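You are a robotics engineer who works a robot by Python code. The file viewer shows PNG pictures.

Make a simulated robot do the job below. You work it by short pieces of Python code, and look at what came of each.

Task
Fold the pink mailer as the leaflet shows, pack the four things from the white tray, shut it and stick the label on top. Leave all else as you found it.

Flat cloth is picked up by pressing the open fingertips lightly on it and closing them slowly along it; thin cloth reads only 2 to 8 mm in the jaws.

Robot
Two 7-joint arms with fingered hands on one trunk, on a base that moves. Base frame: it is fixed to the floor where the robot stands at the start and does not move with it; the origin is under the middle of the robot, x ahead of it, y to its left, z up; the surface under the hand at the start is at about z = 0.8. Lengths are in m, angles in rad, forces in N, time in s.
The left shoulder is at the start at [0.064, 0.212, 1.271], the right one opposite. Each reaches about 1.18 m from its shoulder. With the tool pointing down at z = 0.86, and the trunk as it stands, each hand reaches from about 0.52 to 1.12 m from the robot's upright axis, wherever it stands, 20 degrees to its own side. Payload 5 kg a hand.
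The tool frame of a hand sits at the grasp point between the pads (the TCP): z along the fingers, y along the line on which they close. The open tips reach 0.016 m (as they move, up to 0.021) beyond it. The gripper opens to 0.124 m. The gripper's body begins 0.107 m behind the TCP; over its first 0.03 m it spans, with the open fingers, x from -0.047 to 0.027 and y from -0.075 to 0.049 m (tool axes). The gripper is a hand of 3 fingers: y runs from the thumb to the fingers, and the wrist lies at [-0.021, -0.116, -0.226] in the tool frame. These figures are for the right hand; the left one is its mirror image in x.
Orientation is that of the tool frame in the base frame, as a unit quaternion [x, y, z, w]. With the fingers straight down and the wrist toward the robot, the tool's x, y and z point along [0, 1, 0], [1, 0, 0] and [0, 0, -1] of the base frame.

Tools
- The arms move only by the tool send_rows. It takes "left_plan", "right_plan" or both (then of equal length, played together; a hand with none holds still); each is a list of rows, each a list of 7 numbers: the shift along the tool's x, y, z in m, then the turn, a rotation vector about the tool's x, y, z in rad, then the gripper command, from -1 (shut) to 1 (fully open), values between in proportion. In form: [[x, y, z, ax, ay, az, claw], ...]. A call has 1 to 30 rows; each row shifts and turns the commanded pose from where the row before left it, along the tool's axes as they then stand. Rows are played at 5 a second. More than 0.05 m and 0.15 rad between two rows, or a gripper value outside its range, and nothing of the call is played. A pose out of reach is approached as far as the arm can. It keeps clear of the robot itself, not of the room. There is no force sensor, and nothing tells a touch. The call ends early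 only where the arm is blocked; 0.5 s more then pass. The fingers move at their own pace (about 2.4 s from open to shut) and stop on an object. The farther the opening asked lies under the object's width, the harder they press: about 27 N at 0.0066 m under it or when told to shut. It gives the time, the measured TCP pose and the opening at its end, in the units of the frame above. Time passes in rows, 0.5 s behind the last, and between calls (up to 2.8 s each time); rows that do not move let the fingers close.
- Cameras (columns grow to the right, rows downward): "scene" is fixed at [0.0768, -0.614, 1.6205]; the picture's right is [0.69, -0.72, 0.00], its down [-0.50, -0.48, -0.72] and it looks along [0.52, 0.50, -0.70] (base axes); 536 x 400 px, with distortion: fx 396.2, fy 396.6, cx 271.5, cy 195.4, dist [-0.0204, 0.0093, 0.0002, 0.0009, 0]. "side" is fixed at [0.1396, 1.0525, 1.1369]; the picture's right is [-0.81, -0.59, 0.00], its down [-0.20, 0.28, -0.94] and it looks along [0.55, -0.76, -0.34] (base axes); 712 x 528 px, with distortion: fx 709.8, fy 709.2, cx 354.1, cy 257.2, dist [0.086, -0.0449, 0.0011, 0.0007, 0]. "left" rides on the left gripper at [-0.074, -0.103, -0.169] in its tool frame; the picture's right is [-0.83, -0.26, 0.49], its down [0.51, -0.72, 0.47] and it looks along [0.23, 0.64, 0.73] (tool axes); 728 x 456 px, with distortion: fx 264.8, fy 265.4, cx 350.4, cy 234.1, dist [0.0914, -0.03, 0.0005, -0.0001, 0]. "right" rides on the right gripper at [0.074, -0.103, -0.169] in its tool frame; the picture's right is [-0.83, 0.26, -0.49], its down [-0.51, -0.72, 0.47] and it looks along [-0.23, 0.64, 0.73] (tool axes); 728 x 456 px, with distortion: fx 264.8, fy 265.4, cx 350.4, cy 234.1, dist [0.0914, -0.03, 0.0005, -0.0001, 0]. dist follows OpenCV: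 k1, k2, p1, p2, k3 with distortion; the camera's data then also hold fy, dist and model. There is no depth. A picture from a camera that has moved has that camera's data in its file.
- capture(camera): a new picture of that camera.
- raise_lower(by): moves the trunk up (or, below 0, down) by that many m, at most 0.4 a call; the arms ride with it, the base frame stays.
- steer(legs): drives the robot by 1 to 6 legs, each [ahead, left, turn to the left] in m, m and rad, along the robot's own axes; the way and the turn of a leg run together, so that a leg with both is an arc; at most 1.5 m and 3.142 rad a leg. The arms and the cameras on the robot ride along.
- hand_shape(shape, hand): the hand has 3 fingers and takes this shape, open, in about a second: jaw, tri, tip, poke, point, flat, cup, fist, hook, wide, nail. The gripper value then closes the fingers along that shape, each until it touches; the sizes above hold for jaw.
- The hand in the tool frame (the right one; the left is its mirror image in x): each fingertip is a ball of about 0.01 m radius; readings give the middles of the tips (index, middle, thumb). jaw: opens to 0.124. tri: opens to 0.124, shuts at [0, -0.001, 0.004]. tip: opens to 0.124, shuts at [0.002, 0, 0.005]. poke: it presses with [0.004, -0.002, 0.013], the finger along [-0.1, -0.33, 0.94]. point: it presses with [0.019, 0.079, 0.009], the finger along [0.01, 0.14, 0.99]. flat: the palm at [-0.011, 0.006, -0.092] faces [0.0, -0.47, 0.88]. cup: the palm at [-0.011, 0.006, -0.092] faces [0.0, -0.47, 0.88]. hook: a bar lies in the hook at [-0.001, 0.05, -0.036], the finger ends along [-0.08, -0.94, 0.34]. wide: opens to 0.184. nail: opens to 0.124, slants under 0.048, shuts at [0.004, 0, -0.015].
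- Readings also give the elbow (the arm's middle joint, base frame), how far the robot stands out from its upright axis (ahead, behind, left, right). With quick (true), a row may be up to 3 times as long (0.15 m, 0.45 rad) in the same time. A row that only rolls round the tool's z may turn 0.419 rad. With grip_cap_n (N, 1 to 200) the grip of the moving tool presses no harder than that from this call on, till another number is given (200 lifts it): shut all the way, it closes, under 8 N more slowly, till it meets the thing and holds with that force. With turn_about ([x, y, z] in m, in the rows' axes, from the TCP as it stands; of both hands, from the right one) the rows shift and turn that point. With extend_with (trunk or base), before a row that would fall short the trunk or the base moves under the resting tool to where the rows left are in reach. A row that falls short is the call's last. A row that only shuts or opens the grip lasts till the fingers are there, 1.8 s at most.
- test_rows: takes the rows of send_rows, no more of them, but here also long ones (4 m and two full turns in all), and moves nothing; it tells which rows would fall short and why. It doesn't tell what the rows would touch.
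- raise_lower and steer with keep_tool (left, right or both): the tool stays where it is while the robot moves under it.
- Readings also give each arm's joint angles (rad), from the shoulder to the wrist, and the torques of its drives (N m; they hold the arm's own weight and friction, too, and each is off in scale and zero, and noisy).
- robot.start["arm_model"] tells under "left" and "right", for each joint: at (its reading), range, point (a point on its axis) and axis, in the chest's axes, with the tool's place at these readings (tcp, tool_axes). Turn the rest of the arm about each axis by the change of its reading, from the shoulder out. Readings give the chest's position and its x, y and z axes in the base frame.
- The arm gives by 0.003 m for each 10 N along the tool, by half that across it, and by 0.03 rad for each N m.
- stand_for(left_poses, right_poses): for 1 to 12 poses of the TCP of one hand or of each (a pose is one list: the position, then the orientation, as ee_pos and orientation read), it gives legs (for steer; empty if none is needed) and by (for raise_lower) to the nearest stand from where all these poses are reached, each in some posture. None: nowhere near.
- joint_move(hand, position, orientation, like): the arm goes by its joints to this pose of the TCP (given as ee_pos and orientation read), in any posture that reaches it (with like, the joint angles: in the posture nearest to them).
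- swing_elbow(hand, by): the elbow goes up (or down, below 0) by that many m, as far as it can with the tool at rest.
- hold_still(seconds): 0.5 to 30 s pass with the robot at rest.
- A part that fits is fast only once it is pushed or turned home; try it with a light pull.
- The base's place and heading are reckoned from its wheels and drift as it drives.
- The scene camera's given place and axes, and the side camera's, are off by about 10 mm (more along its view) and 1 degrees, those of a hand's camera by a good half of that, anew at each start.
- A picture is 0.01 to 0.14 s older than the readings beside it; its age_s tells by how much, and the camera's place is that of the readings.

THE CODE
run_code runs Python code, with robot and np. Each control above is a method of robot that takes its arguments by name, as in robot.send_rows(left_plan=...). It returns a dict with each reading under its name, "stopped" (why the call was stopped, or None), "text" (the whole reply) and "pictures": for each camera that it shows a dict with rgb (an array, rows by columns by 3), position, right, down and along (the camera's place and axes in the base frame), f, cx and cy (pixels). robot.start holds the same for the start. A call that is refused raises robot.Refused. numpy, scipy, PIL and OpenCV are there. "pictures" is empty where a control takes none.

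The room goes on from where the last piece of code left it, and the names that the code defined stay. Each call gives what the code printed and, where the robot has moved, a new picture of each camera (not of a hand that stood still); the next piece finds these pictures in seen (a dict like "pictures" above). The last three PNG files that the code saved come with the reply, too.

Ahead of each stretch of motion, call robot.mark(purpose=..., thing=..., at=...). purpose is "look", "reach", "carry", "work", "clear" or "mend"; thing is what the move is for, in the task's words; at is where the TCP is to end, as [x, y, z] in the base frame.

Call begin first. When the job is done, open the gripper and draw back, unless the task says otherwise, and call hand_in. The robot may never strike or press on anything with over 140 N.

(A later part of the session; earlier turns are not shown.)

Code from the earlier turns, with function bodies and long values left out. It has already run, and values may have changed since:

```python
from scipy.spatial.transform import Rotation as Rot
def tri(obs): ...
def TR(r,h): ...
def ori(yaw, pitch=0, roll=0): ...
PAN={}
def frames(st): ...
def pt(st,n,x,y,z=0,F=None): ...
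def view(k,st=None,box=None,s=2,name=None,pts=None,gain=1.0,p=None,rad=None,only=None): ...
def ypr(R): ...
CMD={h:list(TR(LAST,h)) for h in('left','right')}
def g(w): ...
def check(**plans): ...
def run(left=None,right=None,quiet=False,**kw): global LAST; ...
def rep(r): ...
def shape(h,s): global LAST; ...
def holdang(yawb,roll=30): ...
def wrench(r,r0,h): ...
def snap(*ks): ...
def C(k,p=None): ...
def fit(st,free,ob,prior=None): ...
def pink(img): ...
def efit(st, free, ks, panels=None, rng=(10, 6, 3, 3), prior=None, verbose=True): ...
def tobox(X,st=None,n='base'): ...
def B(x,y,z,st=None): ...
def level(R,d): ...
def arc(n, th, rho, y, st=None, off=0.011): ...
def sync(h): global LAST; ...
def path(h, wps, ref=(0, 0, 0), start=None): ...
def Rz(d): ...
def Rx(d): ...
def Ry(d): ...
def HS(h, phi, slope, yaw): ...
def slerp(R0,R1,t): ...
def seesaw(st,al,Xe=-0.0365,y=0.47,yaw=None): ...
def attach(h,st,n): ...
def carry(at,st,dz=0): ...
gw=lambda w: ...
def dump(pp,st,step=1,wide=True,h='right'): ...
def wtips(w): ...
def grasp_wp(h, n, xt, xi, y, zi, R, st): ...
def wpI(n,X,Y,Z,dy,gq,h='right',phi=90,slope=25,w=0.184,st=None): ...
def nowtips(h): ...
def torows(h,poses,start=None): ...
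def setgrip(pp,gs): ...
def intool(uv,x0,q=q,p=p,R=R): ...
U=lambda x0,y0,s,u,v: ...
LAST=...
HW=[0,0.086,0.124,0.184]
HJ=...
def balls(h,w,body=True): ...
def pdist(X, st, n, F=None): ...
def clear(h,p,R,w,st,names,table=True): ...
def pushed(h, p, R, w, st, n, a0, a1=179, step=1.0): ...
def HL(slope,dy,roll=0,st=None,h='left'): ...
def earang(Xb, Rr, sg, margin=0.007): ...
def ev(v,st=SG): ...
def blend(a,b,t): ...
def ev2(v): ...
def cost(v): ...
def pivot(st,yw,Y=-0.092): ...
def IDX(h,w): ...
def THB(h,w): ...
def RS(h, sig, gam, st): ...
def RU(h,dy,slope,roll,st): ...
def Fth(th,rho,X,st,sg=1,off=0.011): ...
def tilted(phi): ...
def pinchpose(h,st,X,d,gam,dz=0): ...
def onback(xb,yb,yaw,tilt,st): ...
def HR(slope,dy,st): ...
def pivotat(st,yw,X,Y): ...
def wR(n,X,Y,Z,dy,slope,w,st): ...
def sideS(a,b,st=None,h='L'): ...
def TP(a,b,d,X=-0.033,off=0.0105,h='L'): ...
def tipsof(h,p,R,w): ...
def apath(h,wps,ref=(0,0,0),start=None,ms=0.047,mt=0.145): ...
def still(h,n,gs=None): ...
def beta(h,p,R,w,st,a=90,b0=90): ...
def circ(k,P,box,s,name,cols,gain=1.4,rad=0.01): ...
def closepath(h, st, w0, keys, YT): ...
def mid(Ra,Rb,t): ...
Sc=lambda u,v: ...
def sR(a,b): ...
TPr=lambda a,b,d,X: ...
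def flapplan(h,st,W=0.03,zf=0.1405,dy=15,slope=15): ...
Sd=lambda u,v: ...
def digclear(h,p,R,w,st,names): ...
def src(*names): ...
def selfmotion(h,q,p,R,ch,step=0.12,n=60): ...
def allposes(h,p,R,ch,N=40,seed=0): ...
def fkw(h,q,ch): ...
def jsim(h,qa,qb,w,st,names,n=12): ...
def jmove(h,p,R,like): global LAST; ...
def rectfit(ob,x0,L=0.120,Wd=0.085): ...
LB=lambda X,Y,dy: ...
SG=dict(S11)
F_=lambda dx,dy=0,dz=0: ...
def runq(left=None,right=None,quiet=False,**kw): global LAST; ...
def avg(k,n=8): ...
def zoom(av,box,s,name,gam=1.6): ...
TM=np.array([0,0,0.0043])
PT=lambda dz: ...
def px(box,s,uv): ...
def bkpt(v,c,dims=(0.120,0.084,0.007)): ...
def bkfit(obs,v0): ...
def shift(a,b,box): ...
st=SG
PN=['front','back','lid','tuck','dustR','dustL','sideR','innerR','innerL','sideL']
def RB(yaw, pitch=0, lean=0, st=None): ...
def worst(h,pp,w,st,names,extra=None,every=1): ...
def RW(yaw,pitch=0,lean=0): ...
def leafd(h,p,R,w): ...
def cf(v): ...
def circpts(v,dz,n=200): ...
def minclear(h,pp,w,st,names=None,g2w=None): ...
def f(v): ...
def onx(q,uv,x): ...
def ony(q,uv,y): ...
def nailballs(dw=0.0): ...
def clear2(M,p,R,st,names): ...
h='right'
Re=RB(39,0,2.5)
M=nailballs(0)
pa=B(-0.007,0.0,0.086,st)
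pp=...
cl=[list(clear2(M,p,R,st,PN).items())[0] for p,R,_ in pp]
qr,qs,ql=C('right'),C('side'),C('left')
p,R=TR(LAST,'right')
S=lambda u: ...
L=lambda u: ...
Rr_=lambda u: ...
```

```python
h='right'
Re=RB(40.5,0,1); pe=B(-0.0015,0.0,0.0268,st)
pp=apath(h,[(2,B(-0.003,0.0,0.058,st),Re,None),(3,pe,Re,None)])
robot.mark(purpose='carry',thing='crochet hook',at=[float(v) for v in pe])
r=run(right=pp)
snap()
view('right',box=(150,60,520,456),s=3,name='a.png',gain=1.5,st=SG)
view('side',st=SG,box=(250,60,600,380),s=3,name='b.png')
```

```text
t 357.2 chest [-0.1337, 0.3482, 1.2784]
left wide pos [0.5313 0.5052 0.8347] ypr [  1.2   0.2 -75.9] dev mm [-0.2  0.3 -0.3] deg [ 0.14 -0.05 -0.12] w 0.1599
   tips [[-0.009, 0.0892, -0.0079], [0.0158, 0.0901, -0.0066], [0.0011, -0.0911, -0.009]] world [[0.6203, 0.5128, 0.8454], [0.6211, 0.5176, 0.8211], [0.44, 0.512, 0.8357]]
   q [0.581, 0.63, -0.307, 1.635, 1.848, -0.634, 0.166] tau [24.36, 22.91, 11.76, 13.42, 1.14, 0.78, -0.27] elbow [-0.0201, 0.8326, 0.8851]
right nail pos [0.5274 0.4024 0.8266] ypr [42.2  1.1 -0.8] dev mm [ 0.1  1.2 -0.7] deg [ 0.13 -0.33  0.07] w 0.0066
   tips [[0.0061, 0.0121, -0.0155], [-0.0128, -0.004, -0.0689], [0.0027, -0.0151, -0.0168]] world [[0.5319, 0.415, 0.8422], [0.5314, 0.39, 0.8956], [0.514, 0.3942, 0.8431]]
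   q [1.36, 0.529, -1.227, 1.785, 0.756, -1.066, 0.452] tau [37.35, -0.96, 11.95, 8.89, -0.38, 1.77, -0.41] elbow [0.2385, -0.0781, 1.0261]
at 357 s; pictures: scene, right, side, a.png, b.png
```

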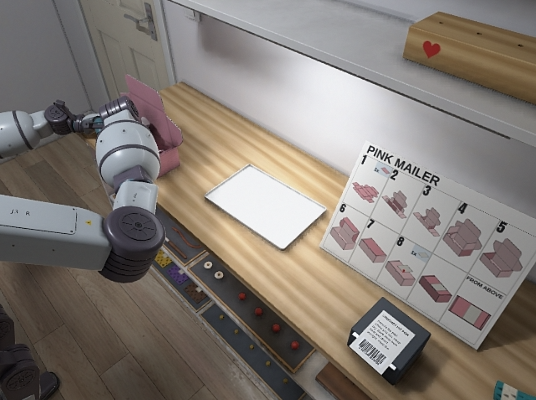

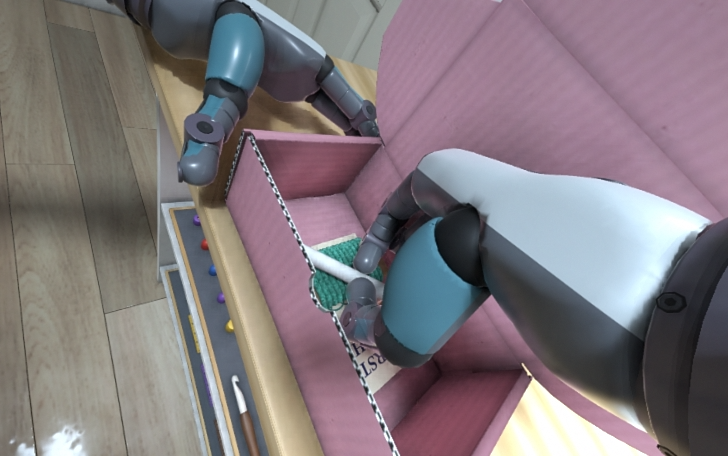

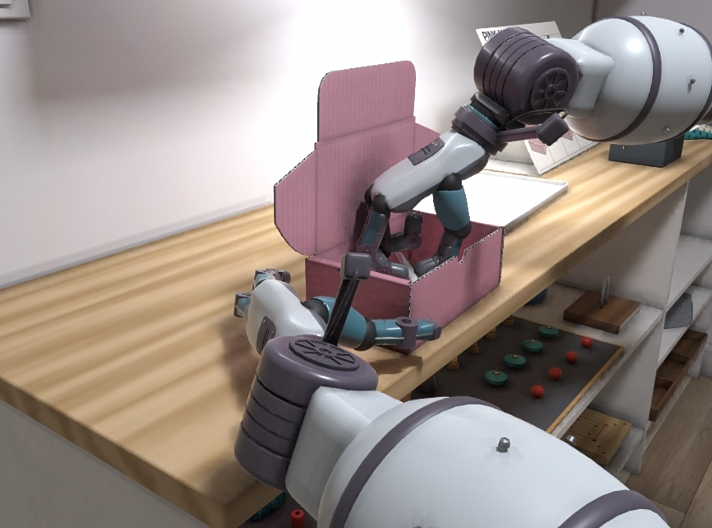

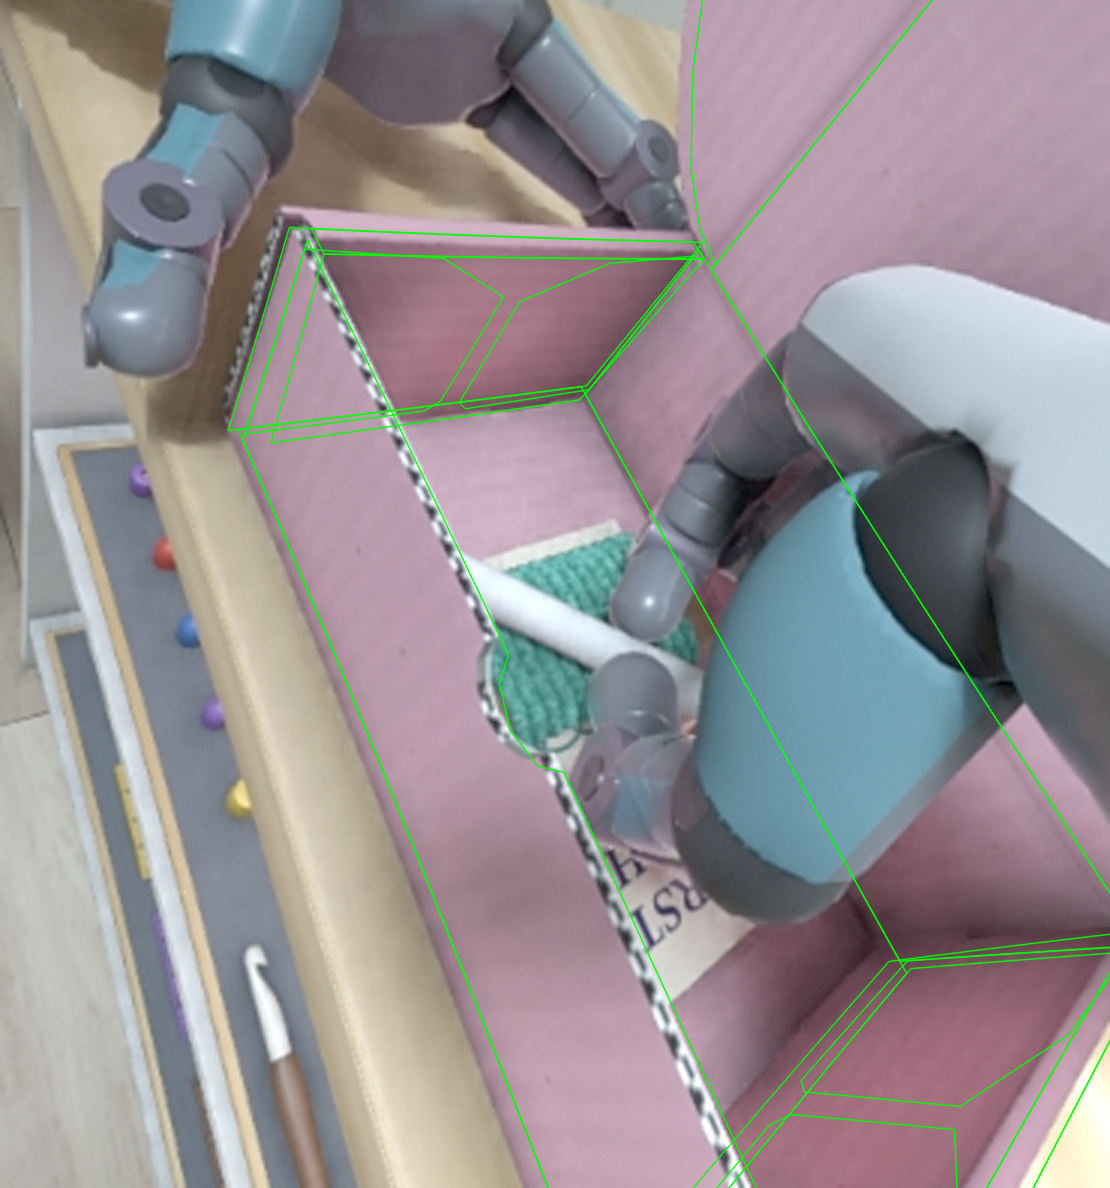

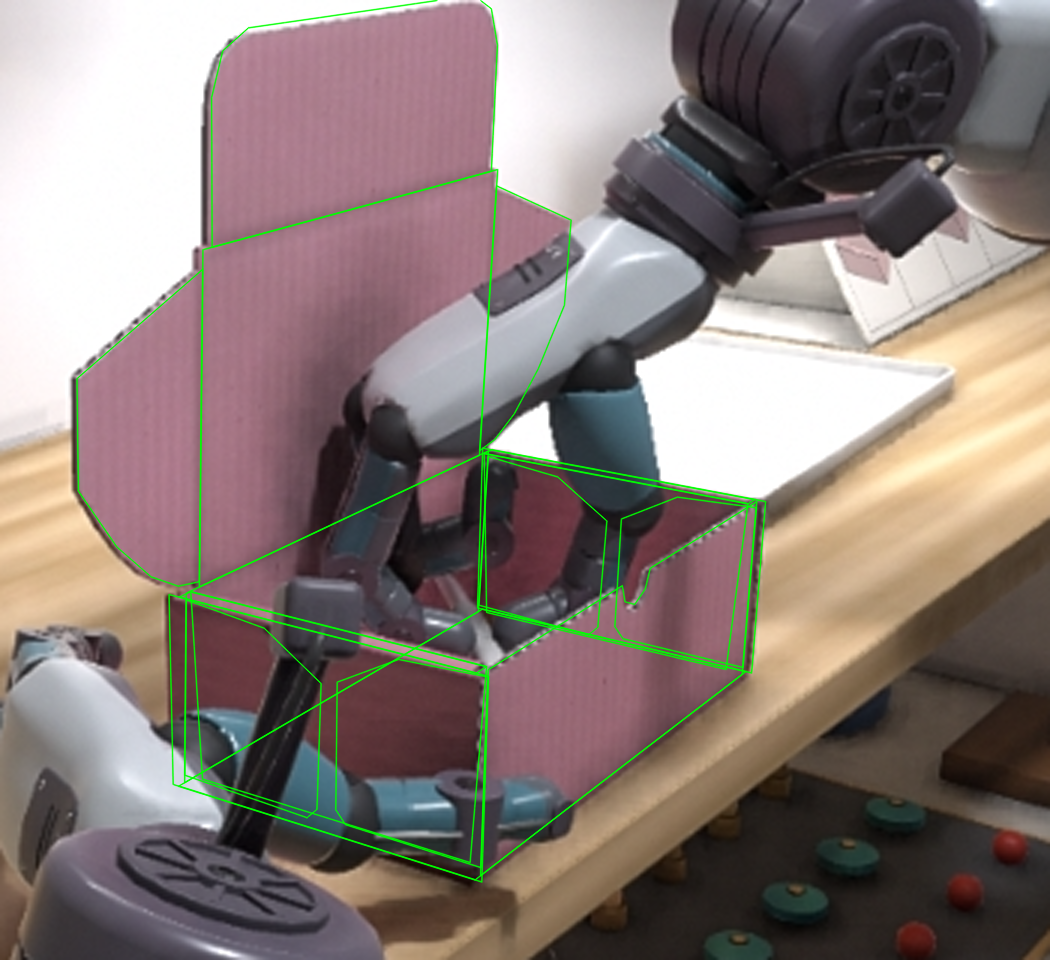

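```python
h='right'; p0,R0=CMD[h]
o=[(p0,R0,g(0.019))]*3
a=apath(h,[(2,B(-0.002,0.0,0.060,st),R0,None),(3,B(-0.022,-0.03,0.112,st),RB(44,0,4),None)],start=o[-1])
M=nailballs(0.012); k=M[2]!='hook'; M=tuple(x[k] for x in M)
print([list(clear2(M,p,R,st,PN).items())[0] for p,R,_ in o+a])
robot.mark(purpose='clear',thing='crochet hook',at=[float(v) for v in a[-1][0]])
r=run(right=o+a)
snap()
view('right',box=(150,60,520,456),s=3,name='a.png',gain=1.5)
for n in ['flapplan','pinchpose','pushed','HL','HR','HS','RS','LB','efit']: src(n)
print({k:(v[0],v[1],v[2],np.round(v[3],4).tolist()) for k,v in PAN.items() if k in('back','lid','tuck','dustR','dustL','front')})
```

```text
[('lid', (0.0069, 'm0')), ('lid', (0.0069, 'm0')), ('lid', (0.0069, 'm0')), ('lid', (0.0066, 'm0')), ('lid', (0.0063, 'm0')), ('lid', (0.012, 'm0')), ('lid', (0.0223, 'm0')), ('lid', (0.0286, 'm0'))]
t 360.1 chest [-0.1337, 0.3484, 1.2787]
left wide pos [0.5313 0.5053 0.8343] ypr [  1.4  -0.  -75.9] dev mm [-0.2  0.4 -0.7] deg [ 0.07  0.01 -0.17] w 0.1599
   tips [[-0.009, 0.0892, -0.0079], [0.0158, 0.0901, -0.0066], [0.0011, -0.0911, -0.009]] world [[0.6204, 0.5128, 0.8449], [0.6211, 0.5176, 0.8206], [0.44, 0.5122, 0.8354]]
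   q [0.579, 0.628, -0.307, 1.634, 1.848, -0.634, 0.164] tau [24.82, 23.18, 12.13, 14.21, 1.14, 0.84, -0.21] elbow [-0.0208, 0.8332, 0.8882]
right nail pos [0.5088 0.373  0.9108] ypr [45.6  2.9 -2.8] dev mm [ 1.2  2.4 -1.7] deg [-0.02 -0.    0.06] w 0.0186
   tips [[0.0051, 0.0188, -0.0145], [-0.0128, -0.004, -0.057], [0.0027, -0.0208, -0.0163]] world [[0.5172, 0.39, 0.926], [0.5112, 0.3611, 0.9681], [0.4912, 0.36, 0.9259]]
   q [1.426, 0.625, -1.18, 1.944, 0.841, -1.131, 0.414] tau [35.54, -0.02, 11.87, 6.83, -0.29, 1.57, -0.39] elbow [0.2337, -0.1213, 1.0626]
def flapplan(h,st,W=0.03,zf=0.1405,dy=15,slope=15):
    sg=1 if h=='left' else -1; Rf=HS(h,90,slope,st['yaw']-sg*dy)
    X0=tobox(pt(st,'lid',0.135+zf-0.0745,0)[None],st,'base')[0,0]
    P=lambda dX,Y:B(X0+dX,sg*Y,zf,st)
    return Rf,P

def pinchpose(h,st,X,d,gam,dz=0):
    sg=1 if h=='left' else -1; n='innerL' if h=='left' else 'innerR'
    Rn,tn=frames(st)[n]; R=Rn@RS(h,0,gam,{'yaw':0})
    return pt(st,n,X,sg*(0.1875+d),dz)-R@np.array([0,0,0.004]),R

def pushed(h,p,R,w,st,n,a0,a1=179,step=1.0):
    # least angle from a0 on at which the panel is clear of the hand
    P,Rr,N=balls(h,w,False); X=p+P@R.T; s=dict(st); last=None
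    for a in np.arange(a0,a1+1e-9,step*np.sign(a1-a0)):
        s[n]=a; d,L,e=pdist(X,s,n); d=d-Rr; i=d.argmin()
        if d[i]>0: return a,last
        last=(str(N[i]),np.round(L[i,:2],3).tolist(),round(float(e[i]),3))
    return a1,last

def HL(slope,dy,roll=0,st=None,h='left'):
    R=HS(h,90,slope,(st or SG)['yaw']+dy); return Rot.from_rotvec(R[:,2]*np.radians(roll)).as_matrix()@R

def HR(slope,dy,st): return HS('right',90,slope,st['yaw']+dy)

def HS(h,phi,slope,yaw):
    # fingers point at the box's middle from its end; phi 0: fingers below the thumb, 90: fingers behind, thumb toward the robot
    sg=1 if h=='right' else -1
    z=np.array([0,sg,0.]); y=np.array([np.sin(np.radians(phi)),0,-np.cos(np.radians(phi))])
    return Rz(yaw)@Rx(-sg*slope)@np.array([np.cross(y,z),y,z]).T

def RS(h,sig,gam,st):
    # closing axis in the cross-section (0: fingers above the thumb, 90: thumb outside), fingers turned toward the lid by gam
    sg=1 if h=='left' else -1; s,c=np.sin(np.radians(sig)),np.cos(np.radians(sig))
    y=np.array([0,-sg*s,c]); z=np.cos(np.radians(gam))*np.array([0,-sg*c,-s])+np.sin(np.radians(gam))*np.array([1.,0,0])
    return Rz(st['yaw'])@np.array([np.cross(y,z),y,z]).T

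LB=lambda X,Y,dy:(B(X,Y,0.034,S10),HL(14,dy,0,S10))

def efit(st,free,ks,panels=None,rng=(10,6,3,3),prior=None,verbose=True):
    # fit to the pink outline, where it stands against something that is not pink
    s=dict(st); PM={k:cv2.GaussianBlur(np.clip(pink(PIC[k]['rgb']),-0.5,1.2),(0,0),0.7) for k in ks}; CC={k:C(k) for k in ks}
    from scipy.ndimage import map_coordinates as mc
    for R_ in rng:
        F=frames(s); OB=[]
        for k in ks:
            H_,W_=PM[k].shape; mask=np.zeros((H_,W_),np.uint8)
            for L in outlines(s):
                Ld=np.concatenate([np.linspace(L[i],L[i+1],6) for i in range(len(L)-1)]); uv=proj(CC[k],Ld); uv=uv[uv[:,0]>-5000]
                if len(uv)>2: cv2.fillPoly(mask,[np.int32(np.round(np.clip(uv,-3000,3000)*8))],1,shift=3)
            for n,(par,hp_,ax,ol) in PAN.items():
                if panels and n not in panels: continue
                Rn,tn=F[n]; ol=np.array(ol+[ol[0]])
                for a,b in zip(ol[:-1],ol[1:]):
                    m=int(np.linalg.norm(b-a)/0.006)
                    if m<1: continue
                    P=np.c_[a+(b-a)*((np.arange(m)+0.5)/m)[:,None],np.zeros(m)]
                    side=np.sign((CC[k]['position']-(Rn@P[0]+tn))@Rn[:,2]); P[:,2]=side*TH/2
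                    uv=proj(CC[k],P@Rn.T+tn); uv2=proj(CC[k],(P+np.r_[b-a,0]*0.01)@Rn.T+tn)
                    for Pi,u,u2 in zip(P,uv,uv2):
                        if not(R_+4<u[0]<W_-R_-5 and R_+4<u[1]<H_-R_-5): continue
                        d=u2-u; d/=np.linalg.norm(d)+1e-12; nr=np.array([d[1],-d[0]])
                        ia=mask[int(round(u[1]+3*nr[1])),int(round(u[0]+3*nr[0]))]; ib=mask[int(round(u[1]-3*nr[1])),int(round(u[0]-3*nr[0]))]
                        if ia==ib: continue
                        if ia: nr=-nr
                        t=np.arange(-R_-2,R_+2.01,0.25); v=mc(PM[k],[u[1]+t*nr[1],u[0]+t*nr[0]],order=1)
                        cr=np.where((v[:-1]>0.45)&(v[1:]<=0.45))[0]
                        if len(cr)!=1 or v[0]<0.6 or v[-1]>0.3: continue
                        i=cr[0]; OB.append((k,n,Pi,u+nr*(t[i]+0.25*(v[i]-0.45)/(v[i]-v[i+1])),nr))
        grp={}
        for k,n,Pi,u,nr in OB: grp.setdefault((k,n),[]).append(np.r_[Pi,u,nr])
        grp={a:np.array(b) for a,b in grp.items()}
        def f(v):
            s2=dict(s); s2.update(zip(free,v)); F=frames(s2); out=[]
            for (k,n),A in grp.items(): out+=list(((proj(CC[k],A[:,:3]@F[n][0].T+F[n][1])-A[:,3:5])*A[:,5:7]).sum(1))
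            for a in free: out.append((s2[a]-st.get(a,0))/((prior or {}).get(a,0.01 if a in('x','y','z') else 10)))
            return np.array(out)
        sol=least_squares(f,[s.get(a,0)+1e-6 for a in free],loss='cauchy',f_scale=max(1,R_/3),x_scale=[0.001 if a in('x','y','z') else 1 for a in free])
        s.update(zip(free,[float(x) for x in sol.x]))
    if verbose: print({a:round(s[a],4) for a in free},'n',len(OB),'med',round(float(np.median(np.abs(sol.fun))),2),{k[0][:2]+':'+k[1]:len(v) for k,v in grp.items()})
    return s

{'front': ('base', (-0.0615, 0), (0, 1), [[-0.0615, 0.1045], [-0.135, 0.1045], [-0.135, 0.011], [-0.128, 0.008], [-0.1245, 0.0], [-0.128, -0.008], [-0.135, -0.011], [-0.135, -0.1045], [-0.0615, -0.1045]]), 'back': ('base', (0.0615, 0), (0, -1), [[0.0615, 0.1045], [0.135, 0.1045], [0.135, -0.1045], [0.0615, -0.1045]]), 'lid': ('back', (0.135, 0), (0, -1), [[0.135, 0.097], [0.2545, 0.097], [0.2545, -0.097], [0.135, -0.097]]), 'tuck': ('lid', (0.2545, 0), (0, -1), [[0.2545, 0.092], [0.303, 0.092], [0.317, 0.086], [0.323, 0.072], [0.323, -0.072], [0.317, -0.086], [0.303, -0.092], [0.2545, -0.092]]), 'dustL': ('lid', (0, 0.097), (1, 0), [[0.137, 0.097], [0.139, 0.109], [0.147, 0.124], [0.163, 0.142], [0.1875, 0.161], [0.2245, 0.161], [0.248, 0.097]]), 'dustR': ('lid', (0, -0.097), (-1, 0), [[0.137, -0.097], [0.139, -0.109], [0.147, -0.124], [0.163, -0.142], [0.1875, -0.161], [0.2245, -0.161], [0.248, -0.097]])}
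at 360 s; pictures: scene, right, side, a.png
```

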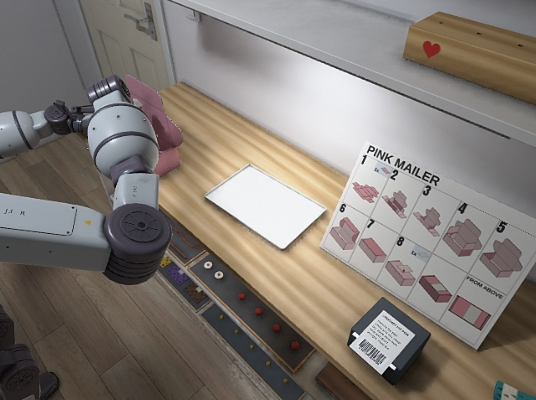

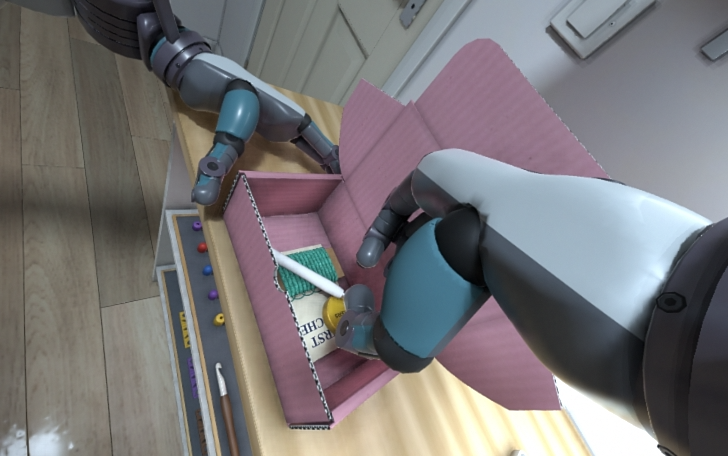

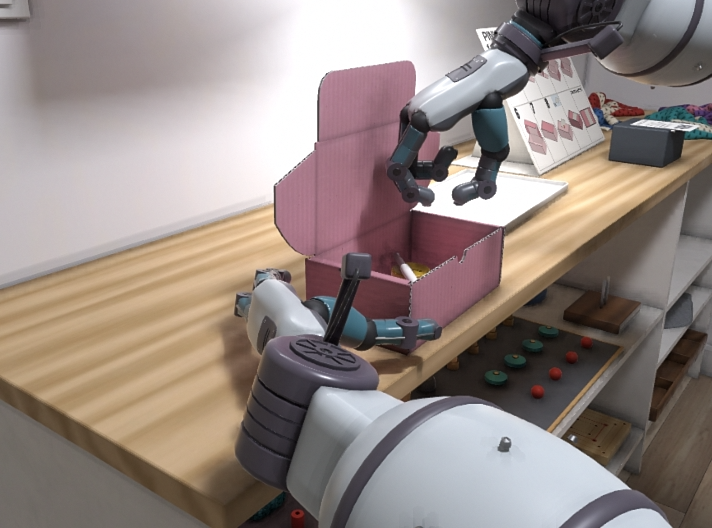

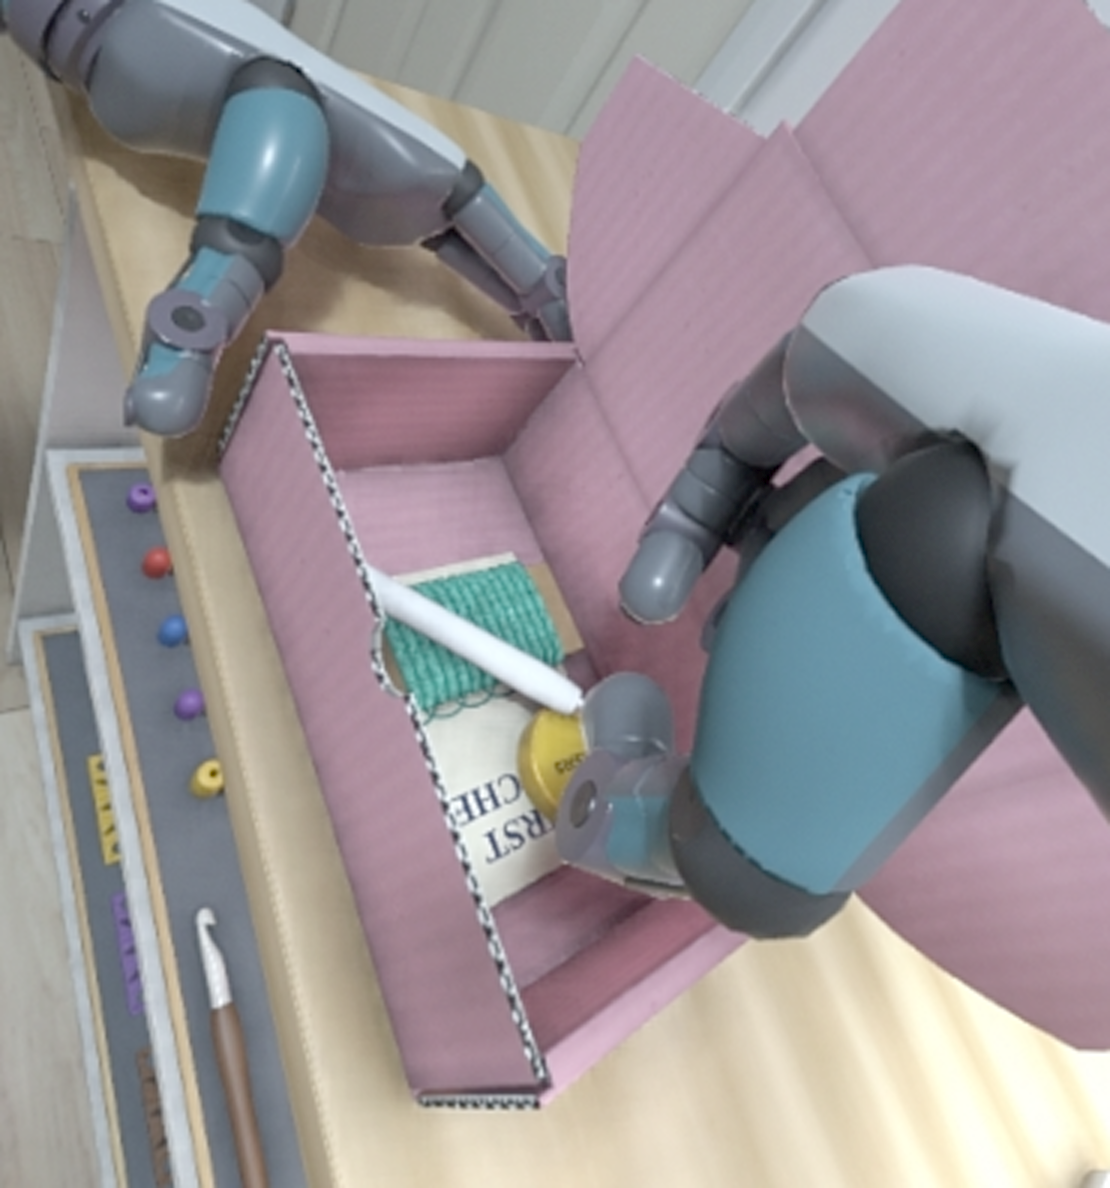

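```python
from scipy.optimize import minimize
KL={'lid':0.194,'dustL':0.111,'dustR':0.111,'tuck':0.184}
def crease(n,a,ap,ks=1.0):
    # energy (deg^2 units) and new rest angle
    k=KL[n]*ks; y=25+0.6*abs(ap); e=a-ap
    if abs(e)<=y: return 0.5*k*e*e,ap
    x=abs(e)-y; return k*(0.5*y*y+y*x+0.5*0.375*x*x),ap+np.sign(e)*0.625*x
def qsim(h,poses,st,dofs,rest=None,mu=0.0,ks=None,step=0.002,model=None,pan=None,verbose=True):
    # poses: (p,R,w); quasi-static, with a simple Coulomb friction at each ball
    s=dict(st); rest=dict(rest or {n:st.get(n,0) for n in dofs}); ks=ks or {}; out=[]; pan=pan or dofs; prev=None; K=3e9
    for i in range(len(poses)):
        a=poses[max(i-1,0)]; b=poses[i]; rv=Rot.from_matrix(b[1]@a[1].T).as_rotvec()
        m=max(1,int(np.ceil(max(np.linalg.norm(b[0]-a[0]),abs(b[2]-a[2])/2,np.linalg.norm(rv)*0.06)/step)))
        for t in (np.arange(m)+1)/m:
            p=a[0]+(b[0]-a[0])*t; R=Rot.from_rotvec(rv*t).as_matrix()@a[1]; P,Rr,N=(model or balls)(h,a[2]+(b[2]-a[2])*t); X=p+P@R.T
            F=frames(s); near={n:np.where(pdist(X,s,n,F)[0]-Rr<0.02)[0] for n in pan}
            def en(v):
                s2=dict(s); s2.update(zip(dofs,v)); F=frames(s2); E=sum(crease(n,x,rest[n],ks.get(n,1))[0] for n,x in zip(dofs,v))
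                for n in pan:
                    if len(near[n]): E+=0.5*K*(np.minimum(pdist(X[near[n]],s2,n,F)[0]-Rr[near[n]],0)**2).sum()
                for n,j,Lc,loc,fn,nl in (prev or []):
                    d=(p+R@(P[j]+loc)-F[n][1])@F[n][0]-Lc; d=d-nl*(d@nl); E+=mu*fn*np.sqrt(d@d+1e-8)
                return E
            v=minimize(en,[s[n] for n in dofs],method='Nelder-Mead',options=dict(xatol=0.03,fatol=0.01,initial_simplex=np.array([s[n] for n in dofs])+np.vstack([np.zeros(len(dofs)),1.5*np.eye(len(dofs))]))).x
            s.update(zip(dofs,[float(x) for x in v])); F=frames(s); prev=[]; con=[]
            for n in dofs: rest[n]=crease(n,s[n],rest[n])[1]
            for n in pan:
                d,L,e=pdist(X,s,n,F); d=d-Rr
                for j in np.where(d<0)[0]:
                    g_=np.array([(pdist(X[j][None]+1e-5*u,s,n,F)[0][0]-Rr[j]-d[j])/1e-5 for u in np.eye(3)]); c=X[j]-g_*Rr[j]
                    prev.append((n,j,(c-F[n][1])@F[n][0],(c-X[j])@R,-K*d[j],g_@F[n][0])); con.append((n,str(N[j]),round(float(e[j]),3),round(-K*d[j]/57.3)))
            if not mu: prev=None
        out.append((dict(s),dict(rest)))
        if verbose: print(i,{n:round(s[n]) for n in dofs},'rest',{n:round(rest[n]) for n in dofs},con[:3])
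    return out
print(TM if not callable(TM) else 'fn'); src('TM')
h='right'; Rf,P=flapplan(h,SG,0.033); print(ypr(Rf),np.round(Rf,2))
def thumb(w): return np.array([0,np.interp(w,HW,np.array(HJ['t'])[:,2,0]),np.interp(w,HW,np.array(HJ['t'])[:,2,1])])
W=0.033
pts=[(0.021,0.170,W),(0.010,0.151,W),(-0.017,0.139,W),(-0.032,0.117,W),(-0.037,0.090,W),(-0.034,0.060,W),(-0.0145,0.057,0.008)]
import time; t0=time.time()
for mu in (0,0.6): qsim(h,[(P(a,b)-Rf@thumb(w),Rf,w) for a,b,w in pts],SG,['lid','dustR'],mu=mu)
print(time.time()-t0)
```

```text
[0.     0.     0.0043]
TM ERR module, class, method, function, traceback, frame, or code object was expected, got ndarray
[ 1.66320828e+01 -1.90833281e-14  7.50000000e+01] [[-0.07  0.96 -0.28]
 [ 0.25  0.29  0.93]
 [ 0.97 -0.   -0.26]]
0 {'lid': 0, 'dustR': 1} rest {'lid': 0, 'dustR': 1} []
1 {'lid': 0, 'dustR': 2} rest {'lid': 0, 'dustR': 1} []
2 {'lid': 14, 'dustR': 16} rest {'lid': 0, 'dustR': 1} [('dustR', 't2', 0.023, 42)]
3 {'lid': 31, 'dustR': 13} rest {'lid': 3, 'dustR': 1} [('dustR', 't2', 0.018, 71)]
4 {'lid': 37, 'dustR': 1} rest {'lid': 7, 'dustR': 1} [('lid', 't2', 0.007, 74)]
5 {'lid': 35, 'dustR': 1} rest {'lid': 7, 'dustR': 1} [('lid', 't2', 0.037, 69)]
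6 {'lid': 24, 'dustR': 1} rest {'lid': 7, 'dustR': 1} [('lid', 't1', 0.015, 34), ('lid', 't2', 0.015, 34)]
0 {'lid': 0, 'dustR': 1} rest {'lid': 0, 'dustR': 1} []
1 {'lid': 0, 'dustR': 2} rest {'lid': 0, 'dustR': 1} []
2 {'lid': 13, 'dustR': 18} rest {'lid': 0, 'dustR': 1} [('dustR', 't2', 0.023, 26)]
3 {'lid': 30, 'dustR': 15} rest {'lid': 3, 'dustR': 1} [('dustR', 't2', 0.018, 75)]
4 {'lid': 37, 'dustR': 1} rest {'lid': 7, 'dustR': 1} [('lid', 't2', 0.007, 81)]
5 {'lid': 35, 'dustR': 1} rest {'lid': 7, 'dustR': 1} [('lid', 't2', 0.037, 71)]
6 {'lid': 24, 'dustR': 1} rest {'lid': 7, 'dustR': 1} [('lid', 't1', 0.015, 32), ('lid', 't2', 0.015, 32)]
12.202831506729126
at 360 s; pictures: none, as the robot has not moved
```

```python
def flapstroke(h,st,dy=8,slope=15,zf=0.134,r=0.054,lean=1.0):
    sg=1 if h=='left' else -1; n='dustL' if h=='left' else 'dustR'; Rf=HS(h,90,slope,st['yaw']-sg*dy); out=[]
    for th,rr,w in [(-22,0.056,0.06),(0,0.056,0.06),(20,r,0.06),(42,r,0.06),(65,r-0.002,0.06),(88,0.049,0.058),(112,0.046,0.046),(138,0.043,0.028),(168,0.041,0.008)]:
        be=lean*max(0,0.636*np.cos(np.radians(th))*(min(th,25)+0.375*max(th-25,0))) if th<90 else 0
        s=dict(st); s[n]=th; s['lid']=st['lid']+be
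        T=pt(s,n,0.135+zf-0.0745,sg*(0.097+rr),-0.0113); out.append((T-Rf@thumb(w),Rf,w))
    return out
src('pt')
h='right'; FS=flapstroke(h,SG)
for p,R,w in FS: print('thumb',np.round(tobox(p+R@thumb(w),SG),4),'fingers',np.round(tobox(p+R@[0,w/2+0.01,0.005],SG),4),w)
for mu,k in ((0,1),(0.6,1),(0.6,0.6),(0.6,2.5),(0,0.6)):
    print('mu',mu,'lid stiffness',k); qsim(h,FS,SG,['lid','dustR'],mu=mu,ks={'lid':k})
```

```text
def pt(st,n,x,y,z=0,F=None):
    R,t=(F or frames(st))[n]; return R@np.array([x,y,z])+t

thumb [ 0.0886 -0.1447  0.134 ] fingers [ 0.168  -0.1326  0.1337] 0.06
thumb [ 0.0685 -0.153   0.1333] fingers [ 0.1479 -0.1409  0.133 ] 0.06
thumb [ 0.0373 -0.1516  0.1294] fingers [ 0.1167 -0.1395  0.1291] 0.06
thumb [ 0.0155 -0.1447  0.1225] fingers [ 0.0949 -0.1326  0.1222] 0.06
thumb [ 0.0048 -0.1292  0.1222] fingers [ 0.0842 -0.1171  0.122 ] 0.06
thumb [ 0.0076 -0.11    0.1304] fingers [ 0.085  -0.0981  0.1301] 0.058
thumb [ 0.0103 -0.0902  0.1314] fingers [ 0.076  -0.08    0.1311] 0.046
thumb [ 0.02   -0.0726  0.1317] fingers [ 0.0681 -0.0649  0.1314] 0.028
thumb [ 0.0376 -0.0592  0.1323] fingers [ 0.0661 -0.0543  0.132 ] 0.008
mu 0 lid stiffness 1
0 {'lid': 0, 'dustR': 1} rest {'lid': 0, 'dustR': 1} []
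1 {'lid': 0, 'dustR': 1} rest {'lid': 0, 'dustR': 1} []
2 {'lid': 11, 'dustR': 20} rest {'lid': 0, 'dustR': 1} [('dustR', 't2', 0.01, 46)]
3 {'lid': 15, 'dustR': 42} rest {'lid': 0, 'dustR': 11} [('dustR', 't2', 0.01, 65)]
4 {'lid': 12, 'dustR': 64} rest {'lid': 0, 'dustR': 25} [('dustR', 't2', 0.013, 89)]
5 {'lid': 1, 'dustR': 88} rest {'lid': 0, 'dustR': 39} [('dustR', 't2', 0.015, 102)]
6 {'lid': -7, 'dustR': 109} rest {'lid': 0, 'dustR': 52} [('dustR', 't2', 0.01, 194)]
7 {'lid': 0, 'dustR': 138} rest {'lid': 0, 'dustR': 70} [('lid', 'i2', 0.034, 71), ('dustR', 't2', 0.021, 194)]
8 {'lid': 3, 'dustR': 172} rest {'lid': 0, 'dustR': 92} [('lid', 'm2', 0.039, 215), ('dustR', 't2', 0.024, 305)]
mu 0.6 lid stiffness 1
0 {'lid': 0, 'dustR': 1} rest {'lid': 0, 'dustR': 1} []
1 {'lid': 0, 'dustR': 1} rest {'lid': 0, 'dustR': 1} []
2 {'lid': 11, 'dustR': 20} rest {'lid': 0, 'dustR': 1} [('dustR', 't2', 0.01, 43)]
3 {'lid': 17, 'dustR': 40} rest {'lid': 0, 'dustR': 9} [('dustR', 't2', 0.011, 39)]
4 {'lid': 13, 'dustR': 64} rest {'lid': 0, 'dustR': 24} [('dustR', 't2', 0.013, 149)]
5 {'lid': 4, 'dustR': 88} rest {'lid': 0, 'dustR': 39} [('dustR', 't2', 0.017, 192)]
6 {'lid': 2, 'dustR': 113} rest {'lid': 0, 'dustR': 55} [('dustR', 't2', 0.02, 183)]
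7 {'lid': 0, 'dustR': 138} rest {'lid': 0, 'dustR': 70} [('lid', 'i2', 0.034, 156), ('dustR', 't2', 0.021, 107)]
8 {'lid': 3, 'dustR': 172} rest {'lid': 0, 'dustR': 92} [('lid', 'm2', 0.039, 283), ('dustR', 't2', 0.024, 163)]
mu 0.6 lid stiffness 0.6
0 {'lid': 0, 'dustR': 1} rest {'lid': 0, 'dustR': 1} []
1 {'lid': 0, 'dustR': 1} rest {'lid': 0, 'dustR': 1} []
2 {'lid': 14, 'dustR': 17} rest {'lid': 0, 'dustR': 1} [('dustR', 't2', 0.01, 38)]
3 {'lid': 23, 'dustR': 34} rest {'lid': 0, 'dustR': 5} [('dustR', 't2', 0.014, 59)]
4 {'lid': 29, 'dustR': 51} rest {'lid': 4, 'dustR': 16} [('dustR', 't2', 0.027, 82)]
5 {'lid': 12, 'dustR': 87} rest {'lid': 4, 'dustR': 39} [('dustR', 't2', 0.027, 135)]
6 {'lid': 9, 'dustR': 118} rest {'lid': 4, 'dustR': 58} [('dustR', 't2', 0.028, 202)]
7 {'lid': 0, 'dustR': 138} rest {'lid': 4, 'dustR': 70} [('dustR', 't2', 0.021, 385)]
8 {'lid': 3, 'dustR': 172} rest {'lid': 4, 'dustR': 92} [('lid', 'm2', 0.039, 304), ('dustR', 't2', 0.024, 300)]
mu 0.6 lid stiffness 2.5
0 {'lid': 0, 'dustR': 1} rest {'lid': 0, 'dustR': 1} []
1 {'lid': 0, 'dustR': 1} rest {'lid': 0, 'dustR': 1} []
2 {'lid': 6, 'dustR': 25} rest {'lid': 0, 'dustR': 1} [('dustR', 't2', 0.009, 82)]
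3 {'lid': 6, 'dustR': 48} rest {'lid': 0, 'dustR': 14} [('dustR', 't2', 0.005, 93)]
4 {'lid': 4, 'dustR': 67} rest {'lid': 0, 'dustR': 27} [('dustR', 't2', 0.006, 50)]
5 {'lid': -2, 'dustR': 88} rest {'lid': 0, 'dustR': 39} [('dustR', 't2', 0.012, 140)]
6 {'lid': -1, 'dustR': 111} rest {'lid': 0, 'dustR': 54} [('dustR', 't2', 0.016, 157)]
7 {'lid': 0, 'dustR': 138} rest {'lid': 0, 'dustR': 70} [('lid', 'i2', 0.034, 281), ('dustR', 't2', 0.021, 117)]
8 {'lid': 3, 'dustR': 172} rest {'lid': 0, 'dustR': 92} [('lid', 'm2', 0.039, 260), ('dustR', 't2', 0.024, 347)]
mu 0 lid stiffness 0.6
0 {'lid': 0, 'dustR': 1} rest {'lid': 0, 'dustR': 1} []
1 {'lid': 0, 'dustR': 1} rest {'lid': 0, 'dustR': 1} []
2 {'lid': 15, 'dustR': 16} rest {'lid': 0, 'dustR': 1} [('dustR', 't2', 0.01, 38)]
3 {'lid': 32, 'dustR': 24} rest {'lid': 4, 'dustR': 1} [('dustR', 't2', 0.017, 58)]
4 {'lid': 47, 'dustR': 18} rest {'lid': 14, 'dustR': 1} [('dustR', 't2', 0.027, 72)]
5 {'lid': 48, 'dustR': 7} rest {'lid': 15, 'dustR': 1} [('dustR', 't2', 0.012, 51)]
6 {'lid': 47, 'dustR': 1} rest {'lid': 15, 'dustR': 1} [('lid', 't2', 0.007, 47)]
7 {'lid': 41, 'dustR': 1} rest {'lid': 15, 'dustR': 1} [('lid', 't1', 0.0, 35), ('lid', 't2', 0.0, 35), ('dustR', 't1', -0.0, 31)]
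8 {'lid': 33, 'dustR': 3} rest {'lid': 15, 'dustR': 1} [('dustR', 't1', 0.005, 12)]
at 360 s; pictures: none, as the robot has not moved
```

```python
def presspose(h,st,up=0.0,X=-0.019,Y=0.110,slope=52,w=0.05):
    # index and thumb tips on the side wall's outer top edge
    sg=1 if h=='left' else -1; R=HS(h,90,slope,st['yaw']); m=-sg
    I=np.array([0.009*m,w/2+0.010,0.005]); T=np.array([0,-w/2-0.011,0.0035])
    a=np.arctan2(I[0]-T[0],I[1]-T[1]); R=R@Rot.from_rotvec([0,0,a]).as_matrix()
    return B(X,sg*Y,0.0745+0.0105+up,st)-R@((I+T)/2),R
def widths(pp,w0,full,rate=0.052,lag=1):
    w=w0; out=[]
    for i in range(len(pp)):
        t=(pp[max(i-lag,0)][2]+1)/2*full if i>=lag else w0; w+=np.clip(t-w,-rate*0.2,rate*0.2); out.append(w)
    return out
def clearpath(h,pp,ws,st,names=None,table=True):
    o=[]
    for (p,R,_),w in zip(pp,ws):
        c=clear(h,p,R,w,st,names or PN,table); n=min(c,key=lambda k:c[k][0]); o.append('%s/%s %.0f'%(n,c[n][1],c[n][0]*1000))
    return o
st=SG
pL,RL=presspose('left',st); print(pL,ypr(RL)); 
for h in('left','right'):
    p,R=presspose(h,st); Pb,Rr,N=balls(h,0.05); X=tobox(p+Pb@R.T,st)
    print(h,[np.round(X[N==k][-1],4).tolist() for k in('i2','m2','t2')],clear(h,p,R,0.05,st,PN+['spineL','spineR']))
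pLu,_=presspose('left',st,0.012)
Lp=apath('left',[(3,B(0.0,0.143,0.036,st),HL(15,0,0,st),gw(0.05)),(5,B(-0.014,0.150,0.045,st),HL(20,0,0,st),gw(0.05)),(5,B(-0.021,0.135,0.095,st),HL(44,0,0,st),gw(0.05)),(3,pLu,RL,gw(0.05))]); Lp=setgrip(Lp,[gw(0.15),gw(0.05)])
print(len(Lp),clearpath('left',Lp,widths(Lp,0.16,0.184),st))
FS=flapstroke('right',st); Rf=FS[0][1]
Rm=mid(CMD['right'][1],Rf) if False else Rot.from_rotvec(0.6*Rot.from_matrix(Rf@CMD['right'][1].T).as_rotvec()).as_matrix()@CMD['right'][1]
Rp=apath('right',[(4,B(-0.020,-0.13,0.125,st),Rot.from_rotvec(0.3*Rot.from_matrix(Rf@CMD['right'][1].T).as_rotvec()).as_matrix()@CMD['right'][1],g(0.06)),(5,B(0.005,-0.215,0.135,st),Rot.from_rotvec(0.72*Rot.from_matrix(Rf@CMD['right'][1].T).as_rotvec()).as_matrix()@CMD['right'][1],g(0.10)),(4,B(0.075,-0.222,0.134,st),Rf,g(0.12))])
print(len(Rp),clearpath('right',Rp,widths(Rp,0.02,0.124),st))
check(left=Lp,right=Rp+[(p,R,g(w)) for p,R,w in FS])
```

```text
[0.5063872  0.51685506 0.88606185] [ 10.77047947  -5.61130114 -37.64548917]
left [[0.0168, 0.1095, 0.0837], [0.0136, 0.1291, 0.0684], [-0.0542, 0.1102, 0.0844]] {'front': (0.0035, 't2'), 'back': (0.0329, 'i2'), 'lid': (0.0324, 'i2'), 'tuck': (0.0753, 'i0'), 'dustR': (0.1998, 'i2'), 'dustL': (0.0108, 'm0'), 'sideR': (0.2068, 'i2'), 'innerR': (0.2003, 'i2'), 'innerL': (0.0024, 'i2'), 'sideL': (-0.0002, 'i2'), 'spineL': (-0.0002, 'i2'), 'spineR': (0.2003, 'i2'), 'table': (0.0591, 'm2')}
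right [[0.0168, -0.1095, 0.0837], [0.0136, -0.1291, 0.0684], [-0.0542, -0.1102, 0.0844]] {'front': (0.0035, 't2'), 'back': (0.0329, 'i2'), 'lid': (0.0324, 'i2'), 'tuck': (0.0753, 'i0'), 'dustR': (0.0097, 'm0'), 'dustL': (0.1998, 'i2'), 'sideR': (-0.0002, 'i2'), 'innerR': (0.0024, 'i2'), 'innerL': (0.2003, 'i2'), 'sideL': (0.2068, 'i2'), 'spineL': (0.2003, 'i2'), 'spineR': (-0.0002, 'i2'), 'table': (0.0591, 'm2')}
16 ['table/m2 12', 'table/m2 11', 'table/m2 11', 'table/m2 11', 'table/m2 12', 'table/m2 13', 'table/m2 16', 'table/m2 18', 'sideL/i2 22', 'sideL/i2 19', 'sideL/i2 17', 'sideL/i2 18', 'dustL/m0 15', 'dustL/m0 11', 'dustL/m0 8', 'dustL/m0 7']
13 ['lid/m0 19', 'lid/m0 14', 'lid/m0 8', 'dustR/m0 1', 'dustR/m0 -7', 'dustR/m1 1', 'dustR/i2 12', 'dustR/i2 12', 'dustR/i2 18', 'dustR/i2 28', 'dustR/i2 49', 'dustR/i2 72', 'dustR/t2 73']
left rows 22 max step 0.017 turn 0.103 ik err 0.0000 margin 0.48 elbow [0.03 0.9  0.97] q [ 0.77  0.83 -0.45  2.03  0.87 -1.04  1.05]
right rows 22 max step 0.096 turn 0.127 ik err 0.0000 margin 0.56 elbow [ 0.12 -0.1   0.93] q [ 0.95  0.56 -0.62  1.61  1.71 -0.65  0.43]
every row is in reach
left fingertips at the last pose, as now bent (base frame): [[0.596, 0.526, 0.903], [0.593, 0.545, 0.887], [0.417, 0.512, 0.912]]
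right fingertips at the last pose, as now bent (base frame): [[0.604, 0.334, 0.943], [0.589, 0.285, 0.936], [0.565, 0.325, 0.941]]
at 360 s; pictures: scene, side
```

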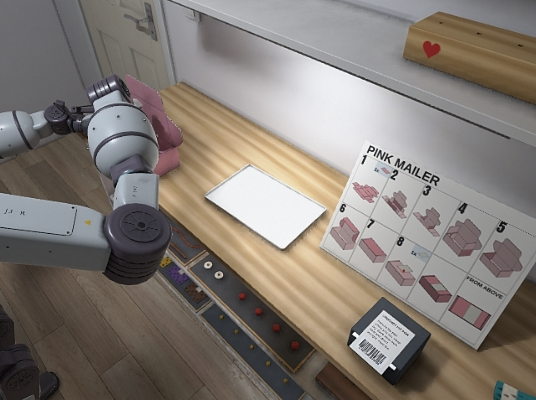

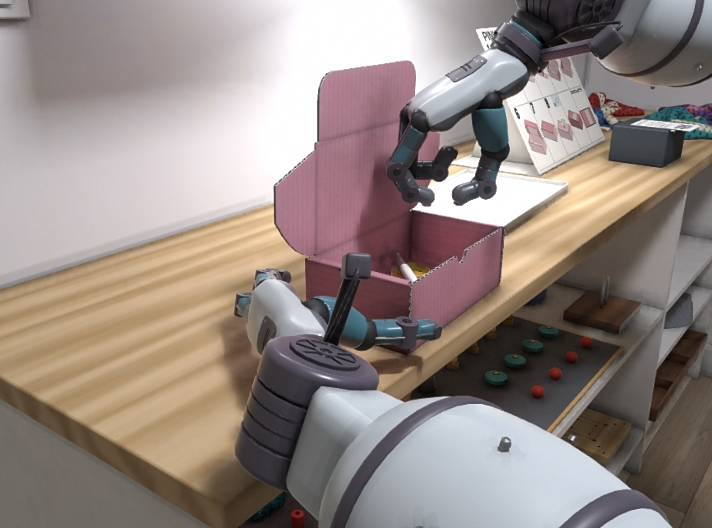

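```python
def turn(Ra,Rb,t): return Rot.from_rotvec(t*Rot.from_matrix(Rb@Ra.T).as_rotvec()).as_matrix()@Ra
PK=dict(X=-0.020,slope=46,w=0.046)
pLu,RL=presspose('left',st,0.012,**PK)
Lp=apath('left',[(3,B(0.0,0.143,0.036,st),HL(15,0,0,st),None),(5,B(-0.014,0.150,0.045,st),HL(20,0,0,st),None),(5,B(-0.022,0.135,0.092,st),HL(40,0,0,st),None),(3,pLu,RL,None)]); Lp=setgrip(Lp,[gw(0.15),gw(0.046)])
cl=clearpath('left',Lp,widths(Lp,0.16,0.184),st); print(len(Lp),cl)
R0=CMD['right'][1]
Rp=apath('right',[(4,B(-0.040,-0.125,0.125,st),turn(R0,Rf,0.25),g(0.02)),(5,B(-0.015,-0.218,0.135,st),turn(R0,Rf,0.62),g(0.04)),(7,B(0.095,-0.215,0.134,st),Rf,g(0.10))])
cr=clearpath('right',Rp,widths(Rp,0.02,0.124),st); print(len(Rp),cr, clear('right',Rp[-1][0],Rf,0.124,st,['dustR']))
if min(float(c.split()[-1]) for c in cl+cr)>=9:
    robot.mark(purpose='reach',thing='right dust flap of the mailer',at=[float(v) for v in FS[0][0]])
    r=run(left=Lp,right=Rp,grip_cap_n=25,quiet=True)
    r=shape('right','jaw'); rep(r)
    snap()
    view('right',st=SG,s=2,name='a.png',gain=1.2)
    view('left',st=SG,s=2,name='b.png',gain=1.2)
    view('scene',box=(50,50,300,250),s=4,name='c.png')
```

```text
16 ['table/m2 12', 'table/m2 11', 'table/m2 11', 'table/m2 11', 'table/m2 12', 'table/m2 13', 'table/m2 16', 'table/m2 18', 'sideL/i2 22', 'sideL/i2 19', 'sideL/i2 16', 'sideL/i2 16', 'sideL/i2 17', 'sideL/t2 14', 'sideL/t2 12', 'sideL/m2 9']
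16 ['lid/m0 23', 'lid/m0 27', 'lid/m0 30', 'dustR/m0 30', 'dustR/m0 26', 'dustR/m0 24', 'dustR/m0 38', 'dustR/m1 53', 'dustR/i2 51', 'dustR/i2 41', 'dustR/i2 30', 'dustR/i2 30', 'dustR/i2 43', 'dustR/t2 57', 'dustR/t2 52', 'dustR/t2 50'] {'dustR': (0.059, 't2'), 'table': (0.1073, 'm2')}
t 364.7 chest [-0.133, 0.3476, 1.2789]
left wide pos [0.5051 0.5164 0.8969] ypr [ 12.1  -7.3 -43.1] dev mm [-0.3 -0.4 -0.5] deg [ 0.36  0.08 -0.14] w 0.0465
   tips [[-0.0084, 0.0329, 0.0049], [0.0157, 0.0318, 0.0055], [0.0003, -0.0341, 0.0037]] world [[0.539, 0.511, 0.896], [0.5342, 0.5277, 0.8792], [0.4714, 0.5099, 0.8972]]
   q [0.763, 0.885, -0.489, 2.007, 0.965, -0.895, 1.08] tau [25.51, 24.99, 14.34, 9.92, 0.3, 1.9, -0.07] elbow [0.0173, 0.9167, 0.9829]
right jaw pos [0.6294 0.1891 0.9336] ypr [ 9.9  0.2 75.1] dev mm [-0.4  0.  -0.9] deg [ 0.06 -0.05  0.04] w 0.1144
   tips [[0.0083, 0.0708, 0.0044], [-0.016, 0.0685, 0.0045], [0.0002, -0.0734, 0.0022]] world [[0.6981, 0.2073, 0.9406], [0.6969, 0.2008, 0.9171], [0.5567, 0.1789, 0.9331]]
   q [1.066, 0.733, -0.688, 1.374, 2.187, -0.768, 0.063] tau [34.72, 12.19, 11.34, 11.09, 1.41, 0.99, -0.56] elbow [0.1273, -0.1689, 0.9896]
at 365 s; pictures: scene, right, left, side, a.png, b.png, c.png
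```

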